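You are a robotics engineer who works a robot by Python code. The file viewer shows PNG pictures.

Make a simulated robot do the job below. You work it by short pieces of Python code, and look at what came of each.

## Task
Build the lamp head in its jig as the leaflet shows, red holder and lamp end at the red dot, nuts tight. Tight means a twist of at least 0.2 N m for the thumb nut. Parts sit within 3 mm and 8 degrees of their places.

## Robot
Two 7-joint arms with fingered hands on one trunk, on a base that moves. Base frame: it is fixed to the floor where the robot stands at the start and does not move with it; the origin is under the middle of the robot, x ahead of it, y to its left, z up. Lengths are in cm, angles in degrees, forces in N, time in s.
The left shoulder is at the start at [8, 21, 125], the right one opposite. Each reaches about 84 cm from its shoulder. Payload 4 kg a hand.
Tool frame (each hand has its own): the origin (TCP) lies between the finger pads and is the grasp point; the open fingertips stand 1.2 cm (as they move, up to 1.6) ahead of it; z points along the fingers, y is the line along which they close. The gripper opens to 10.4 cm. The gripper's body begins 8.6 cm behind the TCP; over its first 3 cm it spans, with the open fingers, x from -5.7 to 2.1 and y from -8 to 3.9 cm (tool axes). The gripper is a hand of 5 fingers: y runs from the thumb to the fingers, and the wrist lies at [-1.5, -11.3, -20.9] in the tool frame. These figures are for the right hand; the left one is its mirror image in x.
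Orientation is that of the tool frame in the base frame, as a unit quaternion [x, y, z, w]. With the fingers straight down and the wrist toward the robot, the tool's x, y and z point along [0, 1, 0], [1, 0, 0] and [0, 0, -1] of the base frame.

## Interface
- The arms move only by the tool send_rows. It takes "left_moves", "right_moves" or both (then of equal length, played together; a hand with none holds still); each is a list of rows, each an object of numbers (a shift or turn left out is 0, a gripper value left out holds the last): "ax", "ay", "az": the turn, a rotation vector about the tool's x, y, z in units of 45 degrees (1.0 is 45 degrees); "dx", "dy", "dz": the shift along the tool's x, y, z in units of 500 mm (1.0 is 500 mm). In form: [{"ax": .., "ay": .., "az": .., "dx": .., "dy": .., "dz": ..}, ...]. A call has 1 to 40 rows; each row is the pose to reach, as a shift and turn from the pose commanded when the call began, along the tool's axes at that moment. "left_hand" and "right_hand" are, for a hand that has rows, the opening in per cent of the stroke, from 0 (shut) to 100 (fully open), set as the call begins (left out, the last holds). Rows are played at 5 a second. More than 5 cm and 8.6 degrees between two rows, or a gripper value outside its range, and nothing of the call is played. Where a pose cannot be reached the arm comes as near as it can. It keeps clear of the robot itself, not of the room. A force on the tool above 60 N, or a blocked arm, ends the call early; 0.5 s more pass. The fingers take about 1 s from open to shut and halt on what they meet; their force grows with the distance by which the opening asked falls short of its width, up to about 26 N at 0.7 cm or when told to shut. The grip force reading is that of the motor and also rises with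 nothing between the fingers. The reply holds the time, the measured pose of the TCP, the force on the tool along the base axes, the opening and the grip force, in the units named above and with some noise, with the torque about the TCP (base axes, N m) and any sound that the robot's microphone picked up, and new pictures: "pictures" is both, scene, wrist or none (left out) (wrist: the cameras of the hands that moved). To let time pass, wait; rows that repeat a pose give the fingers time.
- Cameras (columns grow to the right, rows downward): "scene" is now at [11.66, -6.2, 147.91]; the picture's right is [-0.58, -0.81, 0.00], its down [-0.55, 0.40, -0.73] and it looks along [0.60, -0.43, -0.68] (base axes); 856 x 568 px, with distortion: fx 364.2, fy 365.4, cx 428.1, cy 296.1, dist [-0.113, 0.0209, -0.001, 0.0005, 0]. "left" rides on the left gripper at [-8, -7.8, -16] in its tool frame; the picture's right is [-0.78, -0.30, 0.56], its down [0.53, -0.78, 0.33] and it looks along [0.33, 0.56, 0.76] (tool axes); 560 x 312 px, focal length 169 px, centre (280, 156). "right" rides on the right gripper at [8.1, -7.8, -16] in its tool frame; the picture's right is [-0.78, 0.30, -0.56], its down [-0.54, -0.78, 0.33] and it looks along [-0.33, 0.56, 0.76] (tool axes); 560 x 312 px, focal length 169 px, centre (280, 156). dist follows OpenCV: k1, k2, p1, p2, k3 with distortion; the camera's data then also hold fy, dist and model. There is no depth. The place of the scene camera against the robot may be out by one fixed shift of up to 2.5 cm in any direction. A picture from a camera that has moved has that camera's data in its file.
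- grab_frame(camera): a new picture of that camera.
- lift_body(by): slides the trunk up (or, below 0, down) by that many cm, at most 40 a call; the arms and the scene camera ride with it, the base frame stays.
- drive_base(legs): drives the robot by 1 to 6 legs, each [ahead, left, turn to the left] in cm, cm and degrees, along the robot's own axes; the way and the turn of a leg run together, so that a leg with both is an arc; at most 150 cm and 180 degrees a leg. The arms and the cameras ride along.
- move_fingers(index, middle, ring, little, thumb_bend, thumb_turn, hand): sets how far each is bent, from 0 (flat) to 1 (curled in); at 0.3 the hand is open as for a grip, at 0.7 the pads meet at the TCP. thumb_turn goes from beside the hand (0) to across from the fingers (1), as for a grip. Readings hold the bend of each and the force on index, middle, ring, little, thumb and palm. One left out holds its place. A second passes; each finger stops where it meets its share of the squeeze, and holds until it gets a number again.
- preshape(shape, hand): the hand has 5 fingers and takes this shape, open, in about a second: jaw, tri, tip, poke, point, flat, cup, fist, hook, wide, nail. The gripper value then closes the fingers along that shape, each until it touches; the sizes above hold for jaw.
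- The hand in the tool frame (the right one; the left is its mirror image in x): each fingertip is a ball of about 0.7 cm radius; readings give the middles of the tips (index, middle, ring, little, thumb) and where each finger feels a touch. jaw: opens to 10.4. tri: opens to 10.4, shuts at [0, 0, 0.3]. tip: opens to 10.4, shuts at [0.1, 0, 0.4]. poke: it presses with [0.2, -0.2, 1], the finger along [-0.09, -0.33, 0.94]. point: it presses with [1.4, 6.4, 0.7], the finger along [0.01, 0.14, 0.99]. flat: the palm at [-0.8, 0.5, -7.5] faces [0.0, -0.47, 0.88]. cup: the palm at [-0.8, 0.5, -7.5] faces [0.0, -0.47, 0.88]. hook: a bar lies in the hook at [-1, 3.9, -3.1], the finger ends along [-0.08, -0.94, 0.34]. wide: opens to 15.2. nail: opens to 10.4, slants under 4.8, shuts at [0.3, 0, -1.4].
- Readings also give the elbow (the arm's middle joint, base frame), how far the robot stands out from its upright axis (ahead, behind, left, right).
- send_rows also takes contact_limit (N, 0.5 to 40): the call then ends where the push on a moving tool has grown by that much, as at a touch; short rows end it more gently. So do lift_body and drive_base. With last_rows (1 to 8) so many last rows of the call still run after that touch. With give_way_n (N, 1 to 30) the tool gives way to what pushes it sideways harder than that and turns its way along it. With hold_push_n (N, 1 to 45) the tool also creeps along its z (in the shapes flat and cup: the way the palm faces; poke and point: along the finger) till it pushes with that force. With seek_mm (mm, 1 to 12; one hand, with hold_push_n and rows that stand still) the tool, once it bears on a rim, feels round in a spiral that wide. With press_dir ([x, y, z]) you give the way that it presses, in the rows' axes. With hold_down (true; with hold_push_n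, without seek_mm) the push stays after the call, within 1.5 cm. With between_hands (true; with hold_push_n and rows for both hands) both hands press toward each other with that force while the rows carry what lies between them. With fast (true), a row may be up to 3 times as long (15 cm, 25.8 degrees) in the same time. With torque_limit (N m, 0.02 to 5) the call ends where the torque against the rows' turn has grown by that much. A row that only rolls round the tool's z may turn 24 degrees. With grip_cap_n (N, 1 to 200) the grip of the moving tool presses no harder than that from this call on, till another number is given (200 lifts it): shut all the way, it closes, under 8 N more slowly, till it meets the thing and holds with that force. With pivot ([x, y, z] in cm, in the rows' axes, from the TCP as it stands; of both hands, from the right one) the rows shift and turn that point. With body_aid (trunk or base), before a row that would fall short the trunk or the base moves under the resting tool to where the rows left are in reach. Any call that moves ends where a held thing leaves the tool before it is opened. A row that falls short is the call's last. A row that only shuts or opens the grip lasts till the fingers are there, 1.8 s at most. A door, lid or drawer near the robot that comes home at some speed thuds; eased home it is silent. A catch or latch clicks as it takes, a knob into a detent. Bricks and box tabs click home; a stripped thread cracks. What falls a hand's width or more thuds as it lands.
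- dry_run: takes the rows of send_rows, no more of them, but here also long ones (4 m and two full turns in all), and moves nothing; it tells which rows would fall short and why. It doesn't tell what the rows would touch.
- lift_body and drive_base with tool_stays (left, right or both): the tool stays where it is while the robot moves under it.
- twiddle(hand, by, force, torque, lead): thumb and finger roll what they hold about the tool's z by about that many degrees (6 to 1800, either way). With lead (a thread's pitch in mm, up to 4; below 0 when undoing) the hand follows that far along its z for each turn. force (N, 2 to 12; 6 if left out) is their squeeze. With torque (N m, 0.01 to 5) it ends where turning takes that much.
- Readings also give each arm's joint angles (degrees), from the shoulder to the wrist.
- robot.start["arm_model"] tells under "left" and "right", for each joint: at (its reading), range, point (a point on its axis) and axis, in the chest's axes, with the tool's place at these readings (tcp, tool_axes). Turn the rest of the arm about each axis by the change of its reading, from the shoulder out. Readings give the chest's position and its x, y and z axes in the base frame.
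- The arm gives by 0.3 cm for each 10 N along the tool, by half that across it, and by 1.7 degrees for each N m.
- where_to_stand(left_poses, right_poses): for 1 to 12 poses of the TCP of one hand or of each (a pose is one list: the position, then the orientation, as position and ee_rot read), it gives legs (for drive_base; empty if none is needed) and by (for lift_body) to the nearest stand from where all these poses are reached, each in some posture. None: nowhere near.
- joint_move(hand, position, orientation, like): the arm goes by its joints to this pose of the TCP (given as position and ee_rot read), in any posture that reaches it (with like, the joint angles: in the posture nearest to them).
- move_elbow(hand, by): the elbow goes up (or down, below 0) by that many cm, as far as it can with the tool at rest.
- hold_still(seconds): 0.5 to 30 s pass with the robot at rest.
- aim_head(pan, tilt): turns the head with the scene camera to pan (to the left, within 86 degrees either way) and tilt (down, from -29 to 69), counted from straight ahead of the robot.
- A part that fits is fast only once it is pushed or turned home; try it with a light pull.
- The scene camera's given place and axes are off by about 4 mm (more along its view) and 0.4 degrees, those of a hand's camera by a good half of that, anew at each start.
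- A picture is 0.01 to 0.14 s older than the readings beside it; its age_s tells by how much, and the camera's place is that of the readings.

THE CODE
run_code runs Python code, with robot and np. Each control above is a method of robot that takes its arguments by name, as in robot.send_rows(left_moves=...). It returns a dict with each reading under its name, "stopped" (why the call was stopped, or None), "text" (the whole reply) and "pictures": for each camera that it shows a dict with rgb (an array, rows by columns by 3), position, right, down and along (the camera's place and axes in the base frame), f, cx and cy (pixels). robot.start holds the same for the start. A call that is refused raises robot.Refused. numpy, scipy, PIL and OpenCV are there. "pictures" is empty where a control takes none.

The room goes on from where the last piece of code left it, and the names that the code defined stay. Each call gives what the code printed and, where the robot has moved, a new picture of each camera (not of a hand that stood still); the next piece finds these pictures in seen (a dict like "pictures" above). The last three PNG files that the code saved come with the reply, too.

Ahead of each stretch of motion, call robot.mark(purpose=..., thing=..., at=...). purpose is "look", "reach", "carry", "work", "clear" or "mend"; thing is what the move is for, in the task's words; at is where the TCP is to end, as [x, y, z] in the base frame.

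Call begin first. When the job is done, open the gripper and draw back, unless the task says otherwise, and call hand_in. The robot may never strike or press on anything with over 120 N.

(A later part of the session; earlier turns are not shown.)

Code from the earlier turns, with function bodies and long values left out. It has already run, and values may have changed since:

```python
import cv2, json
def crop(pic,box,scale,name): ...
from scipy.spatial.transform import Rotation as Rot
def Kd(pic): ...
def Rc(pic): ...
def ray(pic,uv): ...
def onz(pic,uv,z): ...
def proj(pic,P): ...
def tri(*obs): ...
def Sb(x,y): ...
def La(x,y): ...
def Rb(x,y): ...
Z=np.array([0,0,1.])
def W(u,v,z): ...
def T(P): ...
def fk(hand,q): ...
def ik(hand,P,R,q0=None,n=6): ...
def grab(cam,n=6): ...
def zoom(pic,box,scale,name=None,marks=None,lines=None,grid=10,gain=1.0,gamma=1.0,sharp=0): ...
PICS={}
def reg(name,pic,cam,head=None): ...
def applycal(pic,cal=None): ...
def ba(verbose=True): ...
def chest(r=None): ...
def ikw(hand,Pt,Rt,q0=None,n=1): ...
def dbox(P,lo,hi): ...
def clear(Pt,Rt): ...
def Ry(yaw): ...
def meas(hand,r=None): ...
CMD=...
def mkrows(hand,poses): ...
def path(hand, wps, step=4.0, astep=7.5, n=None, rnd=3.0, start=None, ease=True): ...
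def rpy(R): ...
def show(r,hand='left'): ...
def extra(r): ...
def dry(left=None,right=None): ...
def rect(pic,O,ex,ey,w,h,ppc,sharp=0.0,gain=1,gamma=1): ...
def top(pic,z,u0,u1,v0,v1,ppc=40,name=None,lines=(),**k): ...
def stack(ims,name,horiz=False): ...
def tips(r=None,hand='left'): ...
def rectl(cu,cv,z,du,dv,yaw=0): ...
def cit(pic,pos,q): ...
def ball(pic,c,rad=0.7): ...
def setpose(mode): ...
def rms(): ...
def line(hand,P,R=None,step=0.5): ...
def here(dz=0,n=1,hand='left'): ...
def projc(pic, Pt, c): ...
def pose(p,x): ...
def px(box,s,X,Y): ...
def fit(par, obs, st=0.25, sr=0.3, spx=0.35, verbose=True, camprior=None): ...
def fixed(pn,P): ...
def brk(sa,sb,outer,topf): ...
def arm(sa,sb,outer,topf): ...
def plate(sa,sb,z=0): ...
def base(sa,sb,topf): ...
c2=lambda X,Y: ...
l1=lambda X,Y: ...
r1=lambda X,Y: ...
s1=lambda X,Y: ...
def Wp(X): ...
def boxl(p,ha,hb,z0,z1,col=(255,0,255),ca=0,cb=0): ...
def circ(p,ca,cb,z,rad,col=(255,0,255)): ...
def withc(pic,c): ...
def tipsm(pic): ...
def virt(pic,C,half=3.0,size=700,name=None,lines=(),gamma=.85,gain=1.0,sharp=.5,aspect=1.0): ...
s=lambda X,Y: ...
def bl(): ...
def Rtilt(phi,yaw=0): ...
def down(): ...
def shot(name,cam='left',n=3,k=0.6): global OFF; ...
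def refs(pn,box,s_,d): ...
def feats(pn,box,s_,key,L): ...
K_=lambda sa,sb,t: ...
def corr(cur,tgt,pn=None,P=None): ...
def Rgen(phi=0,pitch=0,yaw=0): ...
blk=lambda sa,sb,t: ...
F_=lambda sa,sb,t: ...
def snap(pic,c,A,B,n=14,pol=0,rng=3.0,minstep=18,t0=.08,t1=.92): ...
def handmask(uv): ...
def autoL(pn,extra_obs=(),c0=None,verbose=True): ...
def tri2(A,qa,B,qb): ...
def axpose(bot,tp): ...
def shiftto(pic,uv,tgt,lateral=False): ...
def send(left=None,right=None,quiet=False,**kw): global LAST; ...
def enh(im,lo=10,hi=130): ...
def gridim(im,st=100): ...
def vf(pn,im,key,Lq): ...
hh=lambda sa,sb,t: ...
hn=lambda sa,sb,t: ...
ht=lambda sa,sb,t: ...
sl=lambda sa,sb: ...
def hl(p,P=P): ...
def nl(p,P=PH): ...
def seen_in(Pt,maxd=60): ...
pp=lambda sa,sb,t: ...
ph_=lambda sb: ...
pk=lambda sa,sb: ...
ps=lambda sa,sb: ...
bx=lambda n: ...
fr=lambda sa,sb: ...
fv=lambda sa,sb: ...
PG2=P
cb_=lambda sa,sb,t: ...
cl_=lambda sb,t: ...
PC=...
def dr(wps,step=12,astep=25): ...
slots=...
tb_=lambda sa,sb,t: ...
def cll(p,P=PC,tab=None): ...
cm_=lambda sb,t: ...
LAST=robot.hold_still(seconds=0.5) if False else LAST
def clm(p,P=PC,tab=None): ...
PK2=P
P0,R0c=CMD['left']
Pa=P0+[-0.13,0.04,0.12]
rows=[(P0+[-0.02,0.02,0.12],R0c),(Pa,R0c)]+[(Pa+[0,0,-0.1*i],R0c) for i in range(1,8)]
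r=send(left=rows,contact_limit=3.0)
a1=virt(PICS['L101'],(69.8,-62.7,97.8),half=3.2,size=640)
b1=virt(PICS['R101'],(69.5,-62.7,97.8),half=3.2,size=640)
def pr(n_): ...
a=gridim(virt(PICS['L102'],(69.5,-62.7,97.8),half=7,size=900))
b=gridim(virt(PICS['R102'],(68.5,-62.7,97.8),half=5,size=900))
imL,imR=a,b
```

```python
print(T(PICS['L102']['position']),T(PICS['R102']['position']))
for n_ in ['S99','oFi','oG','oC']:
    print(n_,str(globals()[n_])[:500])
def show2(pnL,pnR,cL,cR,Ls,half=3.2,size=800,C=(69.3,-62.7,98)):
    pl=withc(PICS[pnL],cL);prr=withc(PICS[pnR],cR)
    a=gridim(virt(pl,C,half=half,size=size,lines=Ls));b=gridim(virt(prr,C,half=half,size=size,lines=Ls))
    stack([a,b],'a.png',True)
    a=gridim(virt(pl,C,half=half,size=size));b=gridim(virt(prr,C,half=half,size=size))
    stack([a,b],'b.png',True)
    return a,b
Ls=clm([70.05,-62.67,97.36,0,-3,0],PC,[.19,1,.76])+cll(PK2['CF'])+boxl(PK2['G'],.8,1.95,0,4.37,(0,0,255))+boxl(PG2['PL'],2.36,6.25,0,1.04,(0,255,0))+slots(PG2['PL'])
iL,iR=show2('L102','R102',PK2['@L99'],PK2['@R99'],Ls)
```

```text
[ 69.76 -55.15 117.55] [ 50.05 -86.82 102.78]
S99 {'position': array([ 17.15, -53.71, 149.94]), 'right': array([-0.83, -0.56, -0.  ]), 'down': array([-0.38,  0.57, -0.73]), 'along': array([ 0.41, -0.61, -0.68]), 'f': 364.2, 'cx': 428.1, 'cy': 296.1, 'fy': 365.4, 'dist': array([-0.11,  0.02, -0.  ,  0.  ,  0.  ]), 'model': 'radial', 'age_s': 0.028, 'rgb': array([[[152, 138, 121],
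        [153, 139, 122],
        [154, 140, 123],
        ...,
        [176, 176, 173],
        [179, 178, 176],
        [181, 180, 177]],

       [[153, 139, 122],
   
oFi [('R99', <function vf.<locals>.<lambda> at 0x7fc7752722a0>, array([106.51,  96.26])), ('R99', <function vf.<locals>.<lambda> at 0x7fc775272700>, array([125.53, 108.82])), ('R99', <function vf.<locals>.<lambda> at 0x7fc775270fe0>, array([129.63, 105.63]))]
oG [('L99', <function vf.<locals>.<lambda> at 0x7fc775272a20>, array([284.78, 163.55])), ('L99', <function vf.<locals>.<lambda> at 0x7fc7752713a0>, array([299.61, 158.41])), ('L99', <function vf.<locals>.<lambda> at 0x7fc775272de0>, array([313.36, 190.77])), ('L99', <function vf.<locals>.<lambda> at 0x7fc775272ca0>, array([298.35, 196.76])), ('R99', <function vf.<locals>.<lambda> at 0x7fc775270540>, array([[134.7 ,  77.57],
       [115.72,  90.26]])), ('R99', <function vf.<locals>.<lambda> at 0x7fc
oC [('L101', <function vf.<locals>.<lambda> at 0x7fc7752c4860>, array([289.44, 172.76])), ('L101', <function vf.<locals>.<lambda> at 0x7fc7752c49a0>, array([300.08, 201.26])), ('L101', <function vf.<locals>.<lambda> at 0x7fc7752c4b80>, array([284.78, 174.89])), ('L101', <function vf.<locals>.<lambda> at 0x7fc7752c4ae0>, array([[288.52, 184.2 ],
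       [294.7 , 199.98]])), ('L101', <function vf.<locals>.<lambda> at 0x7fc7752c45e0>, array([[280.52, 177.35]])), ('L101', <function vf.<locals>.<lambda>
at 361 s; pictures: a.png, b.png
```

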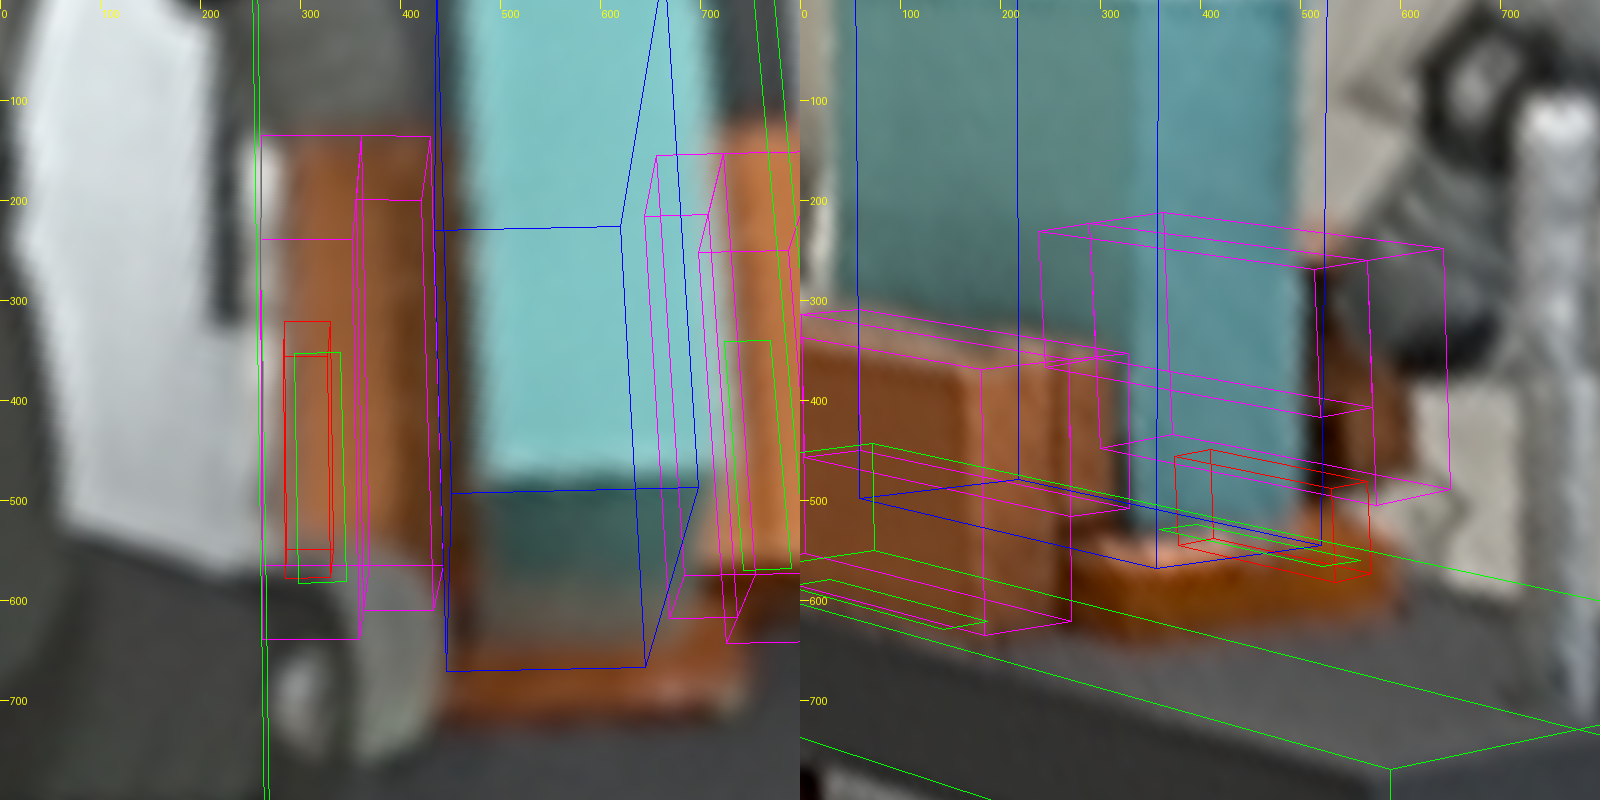

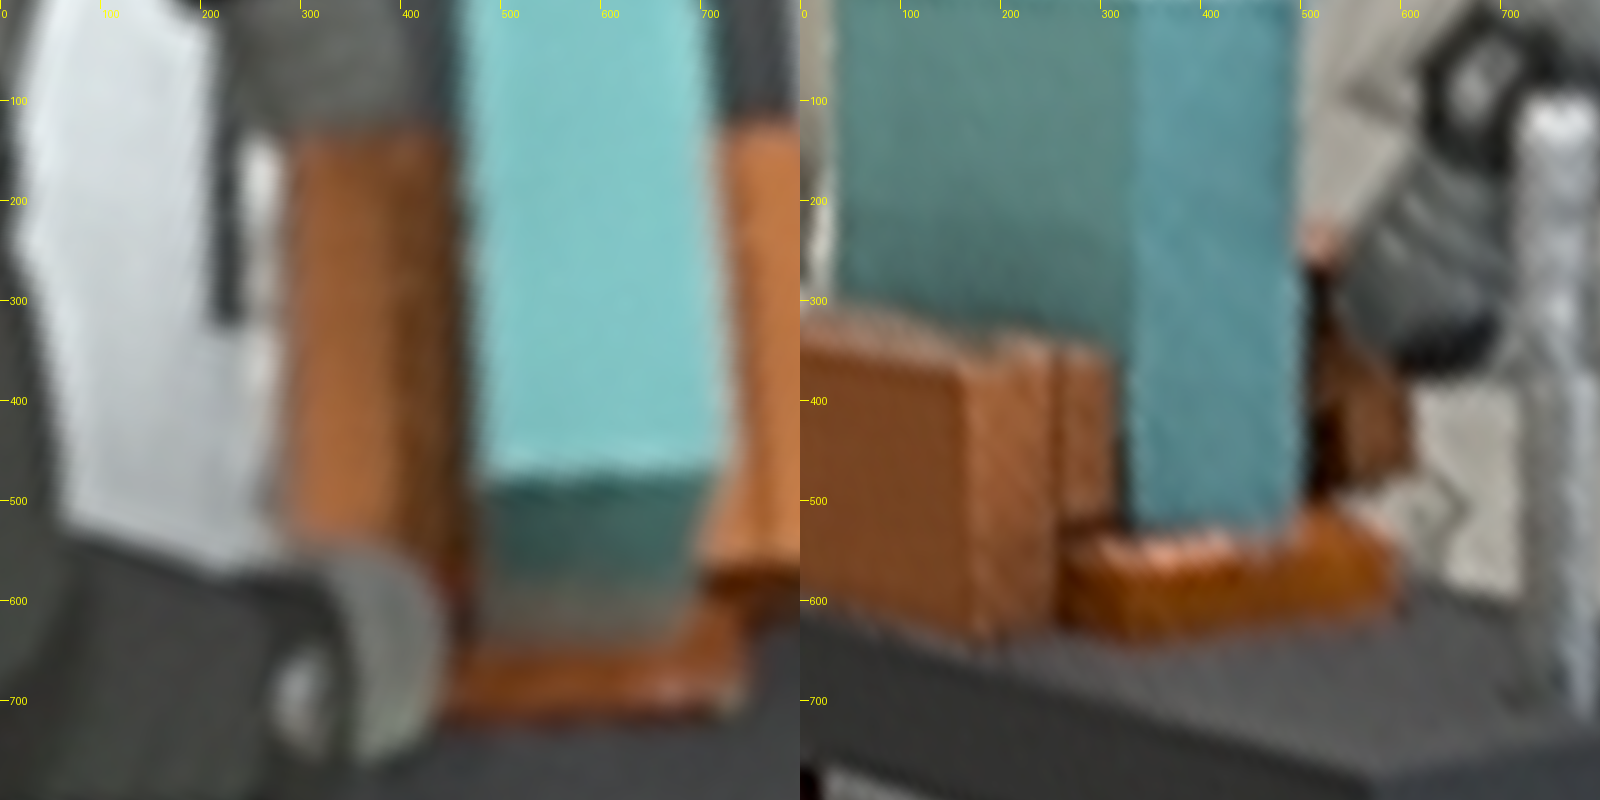

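```python
gg=bx('gd')
o=[]
o+=vf('L102',imL,'G',[(gg(1,-1,1),(474,195)),(gg(-1,-1,1),(596,190)),(gg(-1,1,1),(610,466)),(gg(1,1,1),(484,471))])
o+=vf('L102',imL,'PL',[(pp(-1,-1,1),(633,123)),(pp(1,1,1),(392,853)),((pp(-1,-1,1),pp(-1,1,1)),[(690,790),(640,250)]),((pp(1,1,1),pp(-1,1,1)),[(650,845)]),((pp(1,1,1),pp(1,-1,1)),[(388,700)])])
o+=vf('L102',imL,'CF',[(cb_(-1,-1,1),(660,290)),(cb_(-1,1,1),(683,517))])
o+=vf('L102',iL,'C',[((cb_(1,-1,1),cb_(1,1,1)),[(287,180),(288,350),(290,500)]),((cb_(1,-1,1),cm_(-1,1)),[(320,132),(430,129)]),((cb_(-1,-1,1),cb_(-1,1,1)),[(387,480),(384,350)]),((cm_(-1,1),cm_(1,1)),[(453,160)])])
o+=vf('R102',imR,'G',[(gg(-1,1,1),(255,110)),((gg(-1,-1,1),gg(-1,-1,0)),[(467,160),(463,480)]),((gg(1,-1,1),gg(1,-1,0)),[(583,160),(585,480)]),((gg(-1,1,1),gg(-1,1,0)),[(255,300)])])
o+=vf('R102',imR,'CF',[(cb_(-1,1,1),(163,358)),(cb_(-1,-1,1),(345,392)),(cb_(-1,-1,0),(350,590))])
o+=vf('R102',imR,'PL',[(pp(-1,-1,1),(635,685)),((pp(-1,-1,1),pp(-1,1,1)),[(100,520),(400,613)]),((pp(-1,-1,1),pp(1,-1,1)),[(850,645)]),((pp(1,-1,1),pp(1,1,1)),[(710,562),(860,592)])])
o+=vf('R102',iR,'C',[(cb_(1,-1,0),(615,472)),((cb_(1,-1,0),cb_(1,-1,1)),[(610,400)]),((cb_(-1,-1,0),cb_(-1,-1,1)),[(543,450)]),((cb_(1,-1,0),cb_(-1,-1,0)),[(560,485)]),((cm_(-1,1),cb_(1,-1,1)),[(520,262)])])
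par={'pa':(2.36,.02),'pb':(6.25,.02),'ph':(1.04,.02),'cd':([.39,1.76,1.92],.01),'ld':([.54,.77],.01),'gd':([.8,1.95,4.37],.01),
 'G':([68.12,-62.66,97.1,0,0,.5],[.1,.1,.05,.7,.7,1]),'PL':([68.11,-62.65,95.69,0,0,.5],[.05,.05,.03,.2,.2,.5]),'CF':([66.28,-62.7,96.78,0,0,.3],[.1,.1,.05,.5,.7,.7]),'C':([70,-62.67,97.4,-2,-4,0],[.3,.3,.3,3,6,3])}
PK3=fit(par,o,camprior={'L102':(np.array([-.2,.1,0,.15,.03,-.1]),np.array([.25]*3+[.25]*3)),'R102':(np.array([0,.1,-.1,-.25,-.37,-.11]),np.array([.2]*3+[.1]*3))})
Cc=PK3['C'];print('tab ends',pose(Cc,[0,1,-.76]),pose(Cc,[0,-1,-.76]),'slot',pose(PK3['PL'],[1.85,0,1.04]),'front slot',pose(PK3['PL'],[-1.85,0,1.04]),'lip',pose(Cc,[-.93,0,1.92]),'guide face',pose(PK3['G'],[.8,0,2.3]))
Ls=clm(Cc,PC,[.19,1,.76])+cll(PK3['CF'])+boxl(PK3['G'],.8,1.95,0,4.37,(0,0,255))+boxl(PK3['PL'],2.36,6.25,0,1.04,(0,255,0))+slots(PK3['PL'])
iL2,iR2=show2('L102','R102',PK3['@L102'],PK3['@R102'],Ls)
```

```text
pa 2.28 +- 0.02
pb 6.25 +- 0.02
ph 1.04 +- 0.02
cd [0.38 1.77 1.92] +- [0.01 0.01 0.01]
ld [0.54 0.77] +- [0.01 0.01]
gd [0.8  1.95 4.37] +- [0.01 0.01 0.01]
G [ 68.09 -62.67  97.1   -0.61   0.03  -0.49] +- [0.05 0.06 0.04 0.54 0.49 0.39]
PL [ 68.11 -62.67  95.68   0.1    0.13   0.15] +- [0.04 0.04 0.03 0.17 0.19 0.26]
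CF [ 66.33 -62.65  96.81  -0.12   0.08   0.02] +- [0.05 0.05 0.03 0.41 0.61 0.46]
C [ 70.06 -62.43  97.45  -0.3   -5.55   0.22] +- [0.07 0.08 0.07 2.27 1.86 0.85]
@L102 [-0.22  0.24 -0.05  0.32 -0.    0.07] +- [0.09 0.09 0.1  0.23 0.23 0.21]
@R102 [-0.06  0.   -0.08 -0.28 -0.4  -0.11] +- [0.1  0.12 0.06 0.09 0.1  0.09]
res [('L102', 0.1), ('L102', 0.4), ('L102', 0.2), ('L102', 0.2), ('L102', 0.3), ('L102', 0.3), ('L102', 0.4), ('L102', 0.1), ('L102', 0.2), ('L102', 0.5), ('L102', 0.4), ('L102', 0.2), ('L102', 0.2), ('L102', 0.3), ('L102', 0.0), ('R102', 0.1), ('R102', 0.2), ('R102', 0.3), ('R102', 0.1), ('R102', 0.2), ('R102', 0.4), ('R102', 0.4), ('R102', 0.1), ('R102', 0.3), ('R102', 0.0), ('R102', 0.5), ('R102', 0.1), ('R102', 0.1), ('R102', 0.1), ('R102', 0.3), ('R102', 0.5)]
tab ends [ 70.13 -61.43  96.69] [ 70.14 -63.43  96.7 ] slot [ 69.96 -62.66  96.71] front slot [ 66.26 -62.67  96.72] lip [ 68.95 -62.42  99.28] guide face [ 68.89 -62.65  99.4 ]
at 361 s; pictures: a.png, b.png
```

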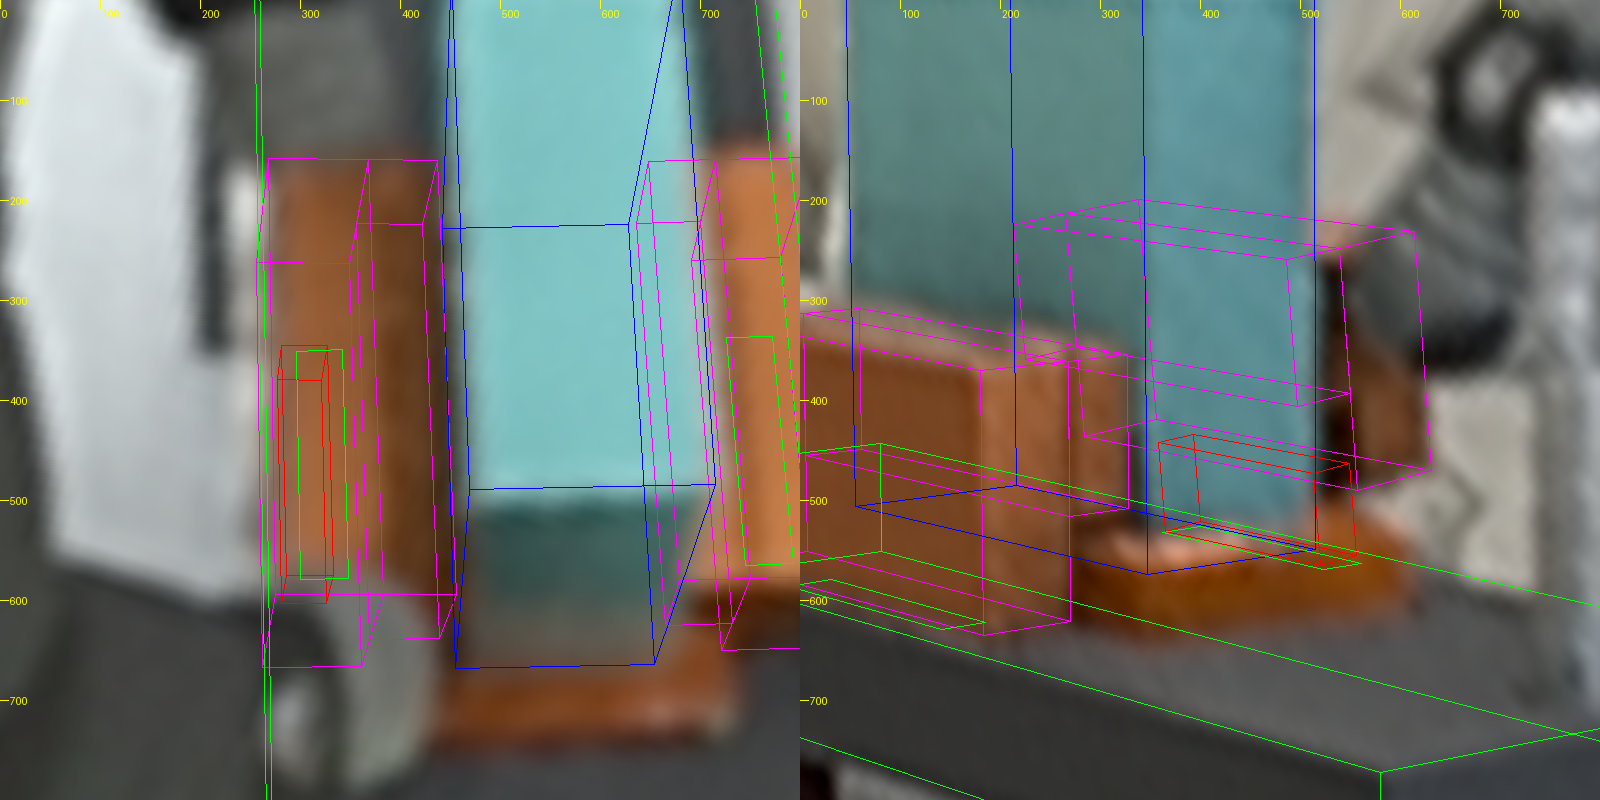

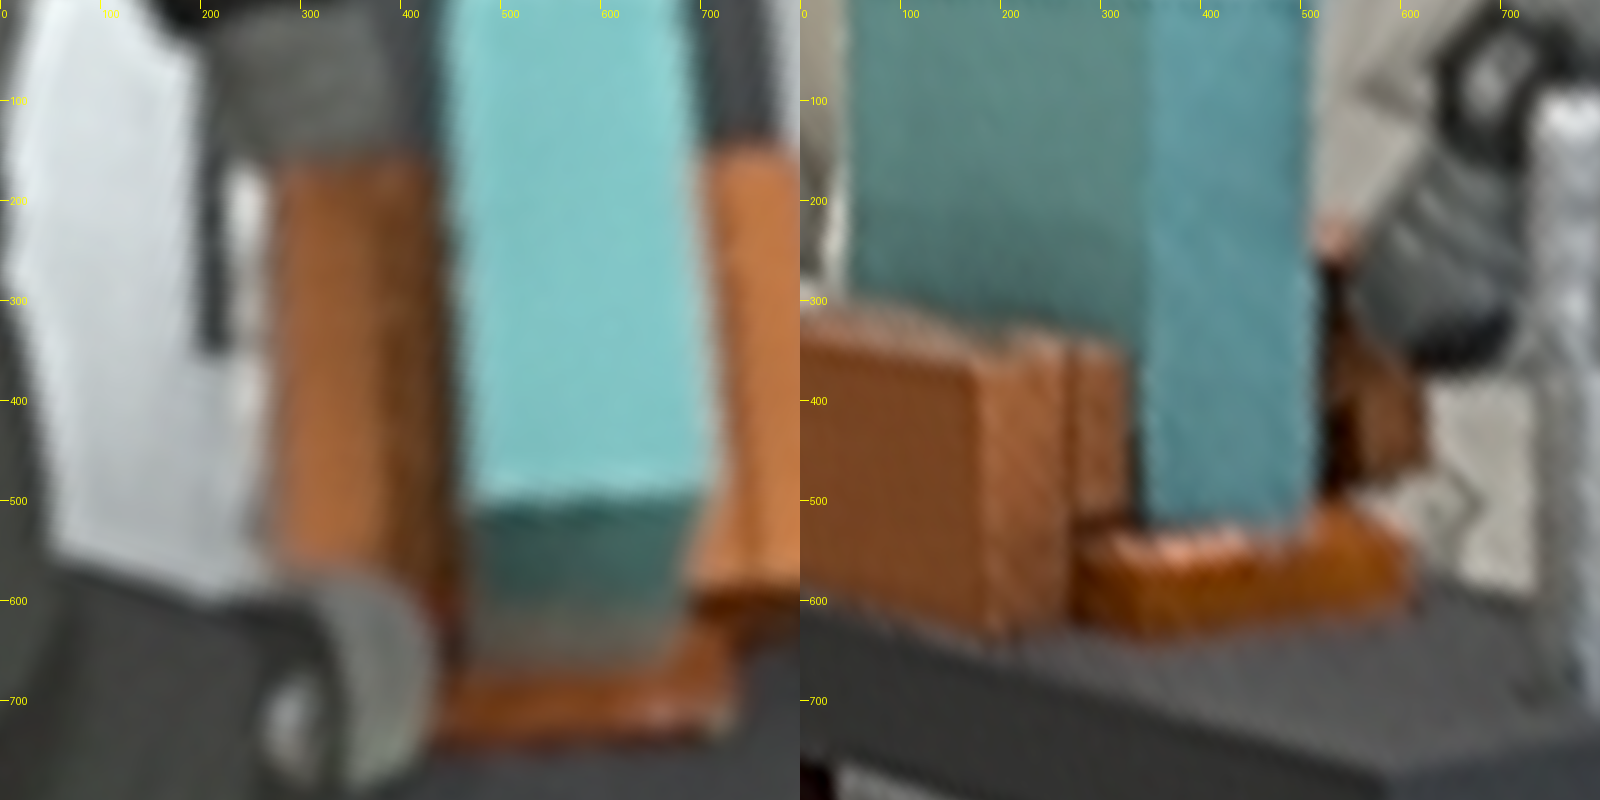

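```python
ims=[]
for pn in ['L99','L100','L101','L102']:
    p_=PICS[pn];tp=tipsm(p_);mid=(tp[0]+tp[4])/2
    Ls=ball(p_,tp[0])+ball(p_,tp[4]) if False else []
    print(pn,p_['cmd'],p_['tcpm'],tp[0],tp[4])
    def cir(c,r=.7):
        c=W(*c);d=c-p_['position'];d/=np.linalg.norm(d);e1=np.cross(d,Z);e1/=np.linalg.norm(e1);e2=np.cross(d,e1)
        return (np.array([c+r*(np.cos(t)*e1+np.sin(t)*e2) for t in np.linspace(0,2*np.pi,30)]),(0,255,0))
    Ls=[cir(tp[0]),cir(tp[4])]
    ims.append(gridim(virt(p_,mid+[-1,0,0],half=4,size=700,lines=Ls,gamma=.7)))
stack(ims[:2],'a.png',True);stack(ims[2:],'b.png',True)
```

```text
L99 [ 70.64 -63.02  99.64] [ 70.45 -63.08  99.63] [ 70.2  -65.22  99.26] [ 70.3  -60.61  99.37]
L100 [ 70.67 -63.02  98.79] [ 70.44 -63.08  99.3 ] [ 70.19 -65.22  98.94] [ 70.28 -60.61  99.05]
L101 [ 70.52 -62.91  99.66] [ 70.45 -63.07  99.6 ] [ 70.21 -65.21  99.25] [ 70.3  -60.6   99.35]
L102 [ 70.39 -62.87  99.78] [ 70.27 -63.04  99.7 ] [ 70.03 -65.18  99.35] [ 70.12 -60.57  99.45]
at 361 s; pictures: a.png, b.png
```

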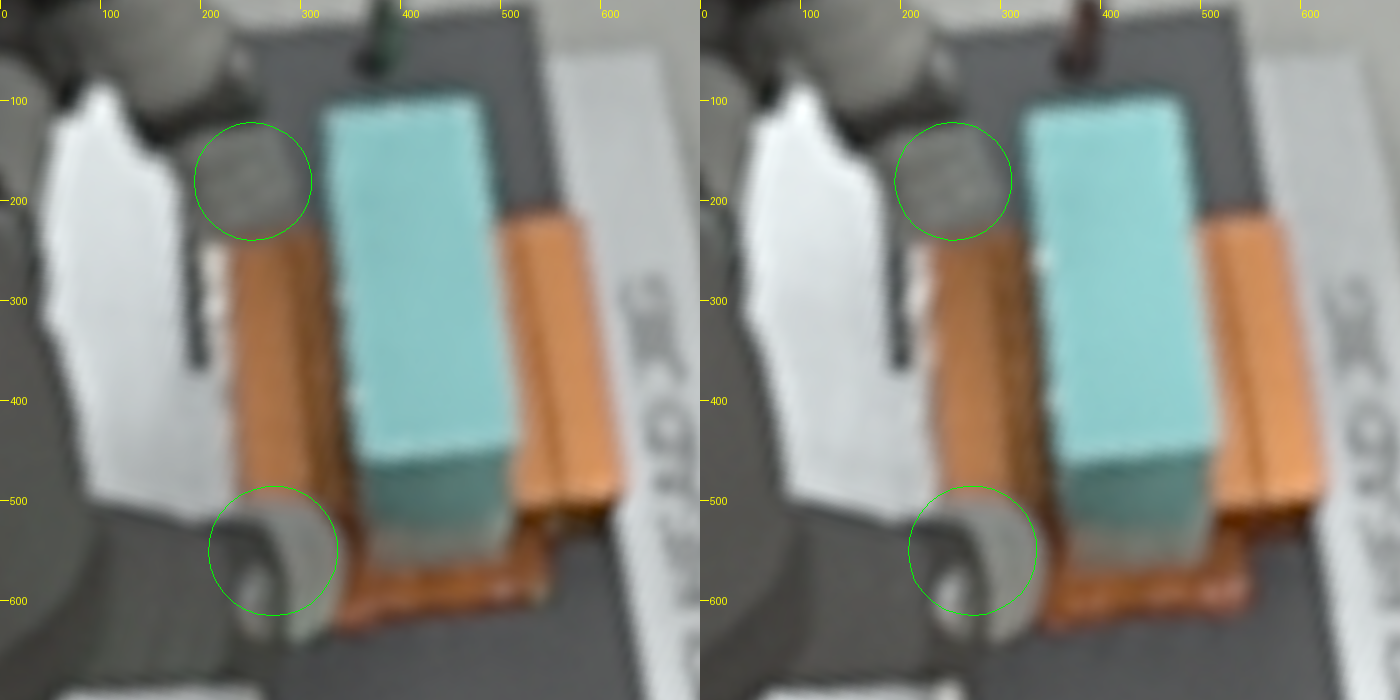

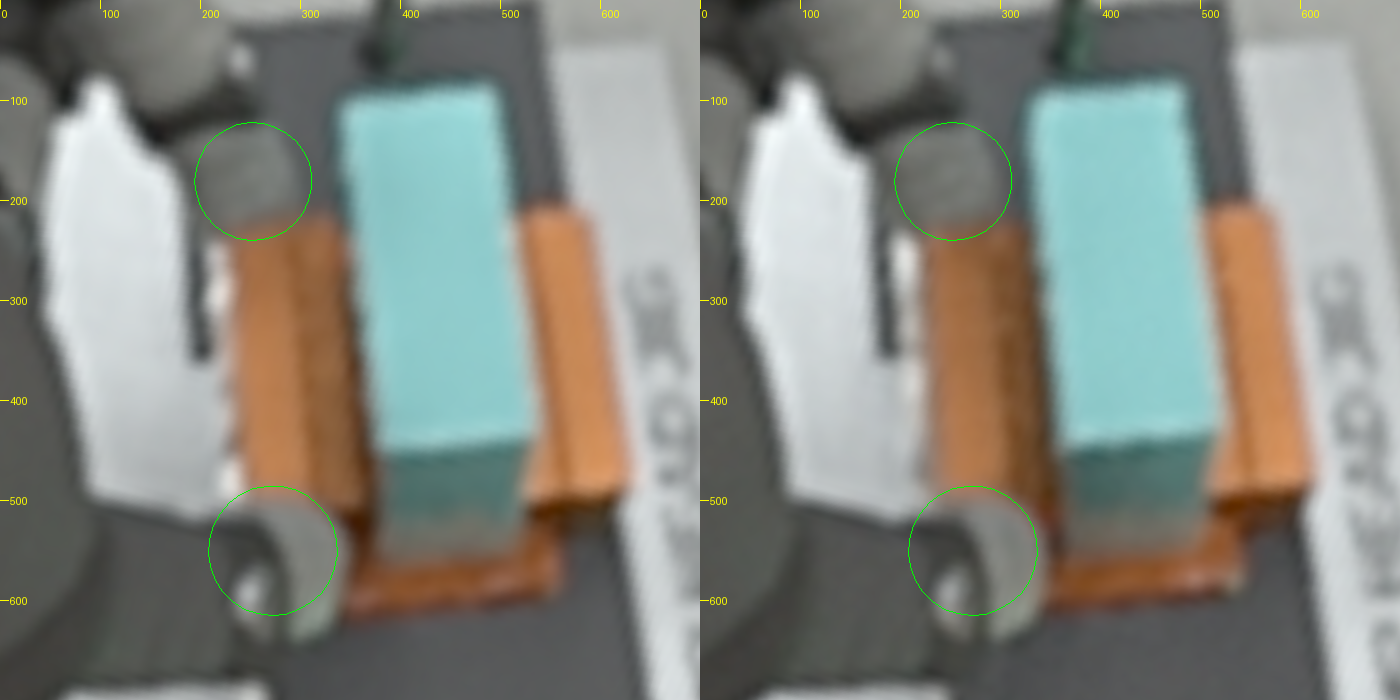

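```python
shot('L103','left',12);shot('R103','right',16)
ims=[]
for pn in ['R99','R101','R103']:
    ims.append(gridim(virt(withc(PICS[pn],PK3['@R102']),(69.7,-64.3,98.0),half=2.0,size=800,aspect=.75,gamma=.6,sharp=1.0)))
stack(ims,'a.png',True)
im=gridim(virt(PICS['L103'],(68.3,-62.7,99),half=3.2,size=1000,gamma=.7,sharp=1.0));im.save('b.png')
```

```text
L103 cmd [ 70.39 -62.87  99.78] reading-cmd [-0.15 -0.05 -0.06] cam-cmd [-0.15 -0.3  -0.11] OFF [-0.14 -0.17 -0.08]
at 361 s; pictures: a.png, b.png
```

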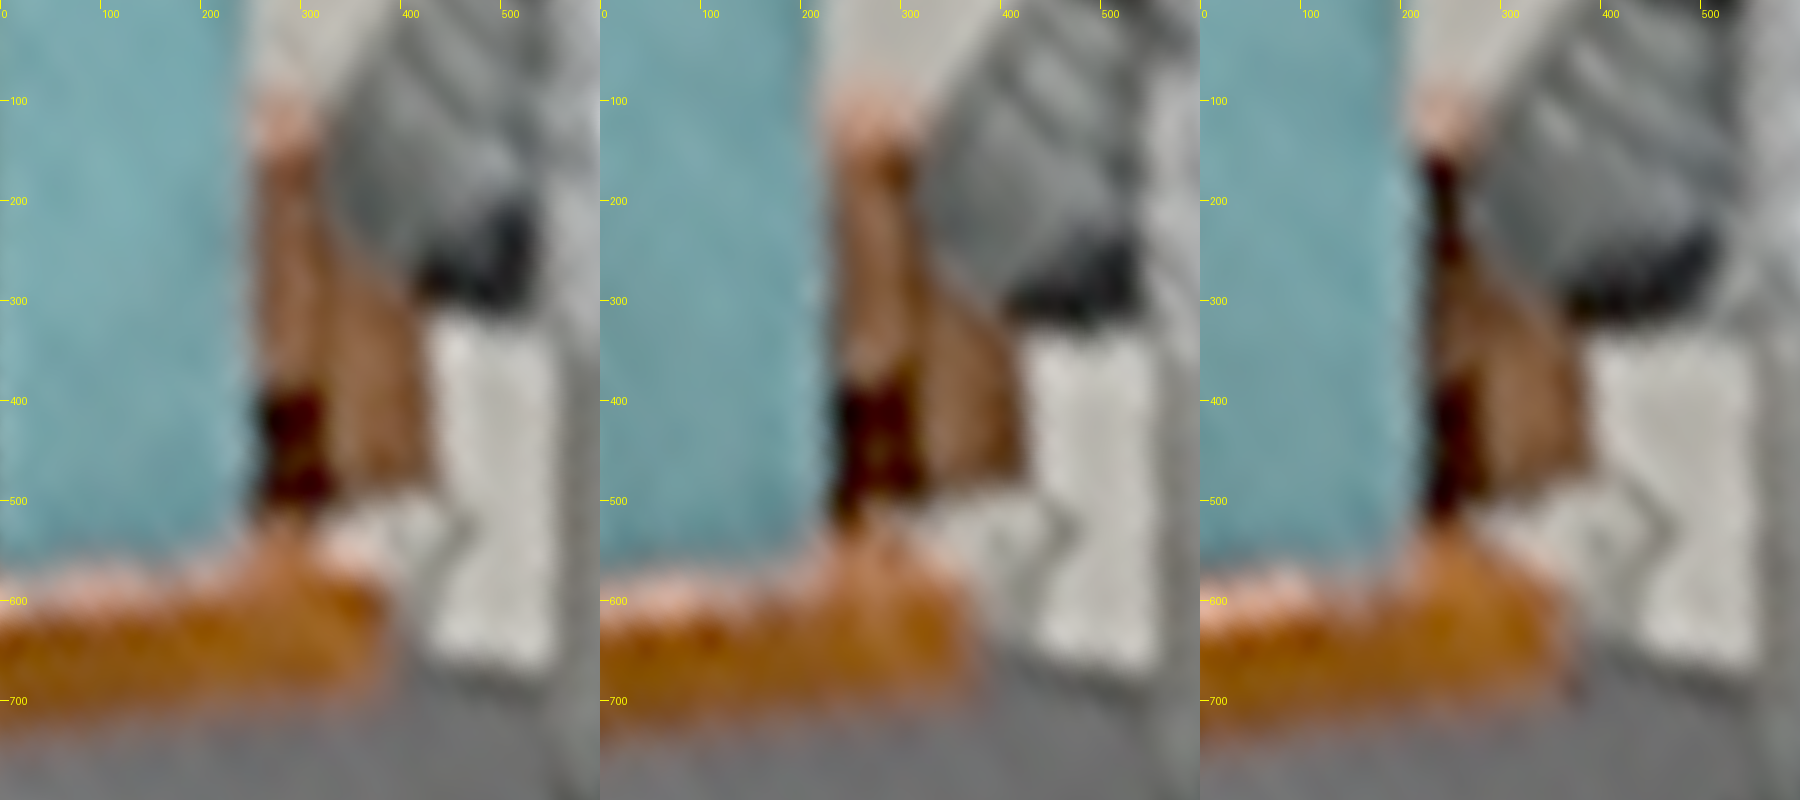

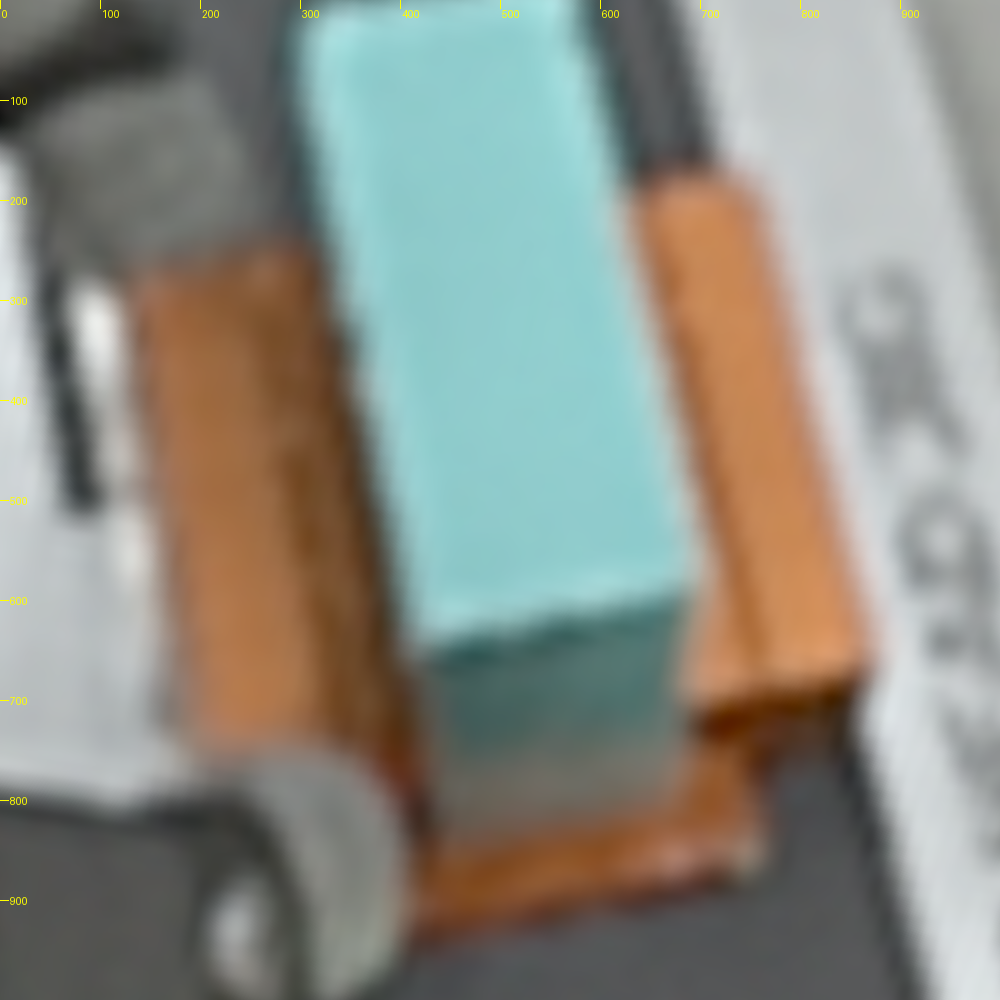

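```python
def shift(pa,pb,C,half=.6,size=120,rng=50):
    pa=PICS[pa] if isinstance(pa,str) else pa; pb=dict(PICS[pb]) if isinstance(pb,str) else dict(pb)
    for k in('position','right','down','along'): pb[k]=pa[k]
    A=np.array(virt(pa,C,half=half,size=size,sharp=0)).astype(np.float32)
    B=np.array(virt(pb,C,half=half*(size+2*rng)/size,size=size+2*rng,sharp=0)).astype(np.float32)
    m=cv2.matchTemplate(B,A,cv2.TM_CCOEFF_NORMED);y,x=np.unravel_index(m.argmax(),m.shape)
    return round((x-rng)*2*half/size,2),round((y-rng)*2*half/size,2),round(float(m.max()),3)
ref=withc(PICS['R103'],PK3['@R102'])
pts={'rodtipR':(68,-68.2,100.7),'rodtipL':(68,-57.2,100.7),'plate corner':(65.75,-68.9,96.7),'guide top L':(67.3,-60.7,101.45),'guide top near':(67.3,-64.6,101.45),'guide top rear':(68.9,-64.6,101.45),'guide foot':(67.3,-64.6,97.45),'filter corner':(66.8,-65.1,97.0),'front clamp top':(65.9,-64.45,98.7),'front clamp topL':(65.9,-60.95,98.7),'front clamp foot':(65.9,-64.45,96.8),'clamp foot':(70.3,-64.2,97.6),'finger':(70,-65.2,99.3)}
for k,c in pts.items(): print(k,[shift(ref,pn,c) for pn in ['R99','R100','R101','R102']])
ims=[gridim(virt(withc(PICS[pn],PK3['@R102']),(68,-64,98.6),half=3.6,size=800,gamma=.7,sharp=1.0)) for pn in ['R99','R103']]
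stack(ims,'a.png',True)
```

```text
rodtipR [(np.float64(0.04), np.float64(-0.03), 0.835), (np.float64(0.05), np.float64(-0.03), 0.801), (np.float64(0.05), np.float64(0.0), 0.864), (np.float64(0.0), np.float64(0.0), 1.0)]
rodtipL [(np.float64(0.01), np.float64(-0.01), 0.967), (np.float64(0.04), np.float64(-0.01), 0.976), (np.float64(0.01), np.float64(0.0), 0.972), (np.float64(0.0), np.float64(0.0), 1.0)]
plate corner [(np.float64(0.07), np.float64(-0.05), 0.998), (np.float64(0.09), np.float64(-0.05), 0.997), (np.float64(0.03), np.float64(-0.03), 0.997), (np.float64(0.0), np.float64(0.0), 0.999)]
guide top L [(np.float64(0.28), np.float64(0.01), 0.8), (np.float64(0.27), np.float64(-0.01), 0.828), (np.float64(0.02), np.float64(-0.01), 0.976), (np.float64(0.0), np.float64(0.0), 0.999)]
guide top near [(np.float64(0.22), np.float64(0.0), 0.979), (np.float64(0.22), np.float64(-0.01), 0.961), (np.float64(0.18), np.float64(0.01), 0.964), (np.float64(0.0), np.float64(0.0), 1.0)]
guide top rear [(np.float64(0.13), np.float64(0.02), 0.886), (np.float64(0.16), np.float64(0.01), 0.861), (np.float64(0.05), np.float64(0.02), 0.925), (np.float64(0.0), np.float64(0.0), 0.999)]
guide foot [(np.float64(0.15), np.float64(-0.04), 0.955), (np.float64(0.16), np.float64(-0.05), 0.97), (np.float64(0.03), np.float64(-0.01), 0.986), (np.float64(0.0), np.float64(0.0), 1.0)]
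filter corner [(np.float64(0.11), np.float64(-0.03), 0.939), (np.float64(0.13), np.float64(-0.04), 0.962), (np.float64(0.03), np.float64(-0.01), 0.981), (np.float64(0.0), np.float64(0.0), 1.0)]
front clamp top [(np.float64(0.12), np.float64(-0.05), 0.972), (np.float64(0.13), np.float64(-0.05), 0.971), (np.float64(0.07), np.float64(-0.02), 0.978), (np.float64(0.0), np.float64(0.0), 0.999)]
front clamp topL [(np.float64(0.0), np.float64(-0.02), 0.984), (np.float64(0.02), np.float64(-0.02), 0.982), (np.float64(0.0), np.float64(-0.01), 0.99), (np.float64(0.0), np.float64(0.0), 1.0)]
front clamp foot [(np.float64(0.09), np.float64(-0.06), 0.977), (np.float64(0.12), np.float64(-0.05), 0.965), (np.float64(0.04), np.float64(-0.02), 0.985), (np.float64(0.0), np.float64(0.0), 0.999)]
clamp foot [(np.float64(0.21), np.float64(0.04), 0.97), (np.float64(0.24), np.float64(0.03), 0.968), (np.float64(0.17), np.float64(0.01), 0.969), (np.float64(0.0), np.float64(0.0), 1.0)]
finger [(np.float64(0.11), np.float64(-0.12), 0.916), (np.float64(0.14), np.float64(-0.13), 0.915), (np.float64(0.1), np.float64(0.01), 0.883), (np.float64(0.0), np.float64(0.0), 1.0)]
at 361 s; pictures: a.png
```

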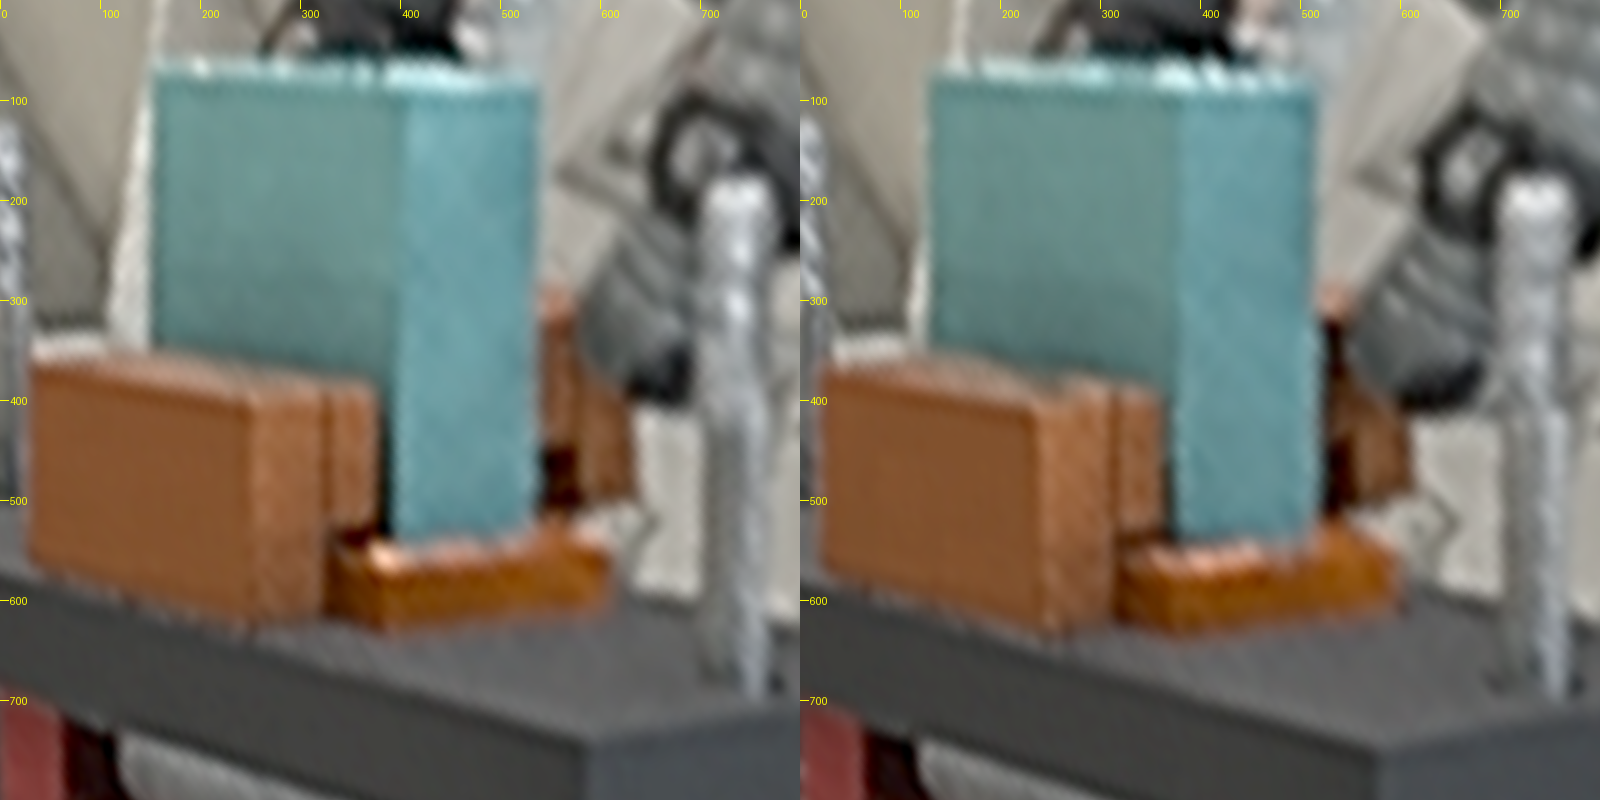

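```python
P0,R0c=CMD['left']
wr=P0+R0c@np.array([1.5,-11.3,-20.9]);sh=T(np.array(LAST['chest position'] if 'chest position' in LAST else LAST['chest_position']))+[0,21,0]
print(wr,sh,np.linalg.norm(wr-sh))
def swing(a_u,a_v,dP=(0,0,0)):
    dR=Rot.from_rotvec([a_u,a_v,0],degrees=True).as_matrix();piv=P0+R0c@np.array([0,-.165,.36])
    return piv+dR@(P0-piv)+np.array(dP),dR@R0c
for au,av,dP in [(0,0,(0,0,0)),(-3,3,(0,0,.2)),(-2.5,3,(0,-.03,.2)),(-2,3,(0,-.06,.2)),(-3,3,(0.05,-.05,-.7)),(-2.5,3,(0.05,-.05,-.7))]:
    Pn,Rn=swing(au,av,dP);w2=Pn+Rn@np.array([1.5,-11.3,-20.9])
    print(au,av,dP,Pn,round(np.linalg.norm(w2-sh)-np.linalg.norm(wr-sh),2),robot.dry_run(left_moves=mkrows('left',[(Pn,Rn)]))['text'].split('\n')[0][:200])
```

```text
[ 80.58 -51.57 118.09] [ 22.87 -19.19 125.58] 66.59844023922507
0 0 (0, 0, 0) [ 70.39 -62.87  99.78] 0.0 every row is in reach
-3 3 (0, 0, 0.2) [ 70.41 -62.85  99.98] 0.49 every row is in reach
-2.5 3 (0, -0.03, 0.2) [ 70.41 -62.89  99.98] 0.56 every row is in reach
-2 3 (0, -0.06, 0.2) [ 70.41 -62.92  99.97] 0.64 every row is in reach
-3 3 (0.05, -0.05, -0.7) [ 70.46 -62.9   99.08] 0.67 every row is in reach
-2.5 3 (0.05, -0.05, -0.7) [ 70.46 -62.91  99.08] 0.74 left hand would fall short: row 1 (row 1: joint 4 at its end (1 is at the shoulder); short by 0.3 cm and 2.0 degrees; the last pose is in reach with the trunk moved by -5.0 cm; with body_aid the robot
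at 361 s; pictures: scene
```

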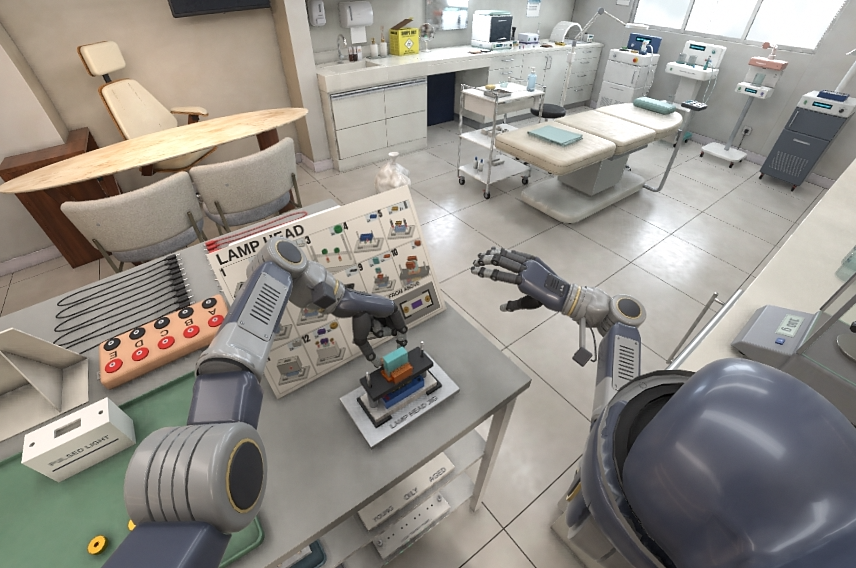

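```python
def swing3(rv,dP=(0,0,0)):
    dR=Rot.from_rotvec(rv,degrees=True).as_matrix();piv=P0+R0c@np.array([0,-.165,.36])
    return piv+dR@(P0-piv)+np.array(dP),dR@R0c
rv=np.array([-3.2,2.6,1.6])
Pn,Rn=swing3(rv,(0,0,.25));w2=Pn+Rn@np.array([1.5,-11.3,-20.9]);print(np.linalg.norm(w2-sh)-np.linalg.norm(wr-sh))
robot.mark(purpose='carry',thing='rear clamp',at=[float(x) for x in W(*(Pn+[0,0,-.95]))])
rows=[swing3(rv*0,(0,0,.25)),swing3(rv*.5,(0,0,.27)),swing3(rv,(0,0,.25)),swing3(rv,(0,0,.22))]+[swing3(rv,(0,0,.22-.09*i)) for i in range(1,11)]
r=send(left=rows,contact_limit=3.0)
print(CMD['left'][0],r['left_joint angles'] if 'left_joint angles' in r else '')
shot('L104','left',6);shot('R104','right',8)
ims=[gridim(virt(withc(PICS[pn],PK3['@R102']),(69.7,-64.3,98.0),half=2.0,size=800,aspect=.75,gamma=.6,sharp=1.0)) for pn in ['R103','R104']]
stack(ims,'a.png',True)
im=gridim(virt(PICS['L104'],(69,-62.7,99),half=4,size=800,gamma=.7,sharp=1.0));im.save('b.png')
```

```text
-0.08862807915558335
left t 363.3 stop: stopped in row 10 (left hand): the force on the tool changed by as much as was asked; the commanded pose now lies on the row's line, as far along as the tool got | P [ 70.32 -62.76  99.72] rot [-24.23  18.94 -87.24] dCmd [-0.09  0.09 -0.08] F [ 0.26 -0.44  1.2 ] Tq [-0.02 -0.02  0.  ] w 2.96 gf 7.4 ff [7.1, 0.0, 0.2, 0.0, 7.0, 0.0]
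   > left_touch: [[0.08, 1.66, 0.42], -, -, -, [-0.16, -2.01, 0.31]]
   > left joints allow a turn about the tool's z of: [0.0, -110.0]
   > stopped in row 10 (left hand): the force on the tool changed by as much as was asked; the commanded pose now lies on the row's line, as far along as the tool got
[ 70.41 -62.85  99.8 ] [-31.8, 77.9, 8.0, 7.6, 40.0, -84.7, -52.8]
L104 cmd [ 70.41 -62.85  99.8 ] reading-cmd [-0.09  0.09 -0.08] cam-cmd [-0.26  0.11 -0.08] OFF [-0.16 -0.01 -0.08]
at 363 s; pictures: scene, a.png, b.png
```

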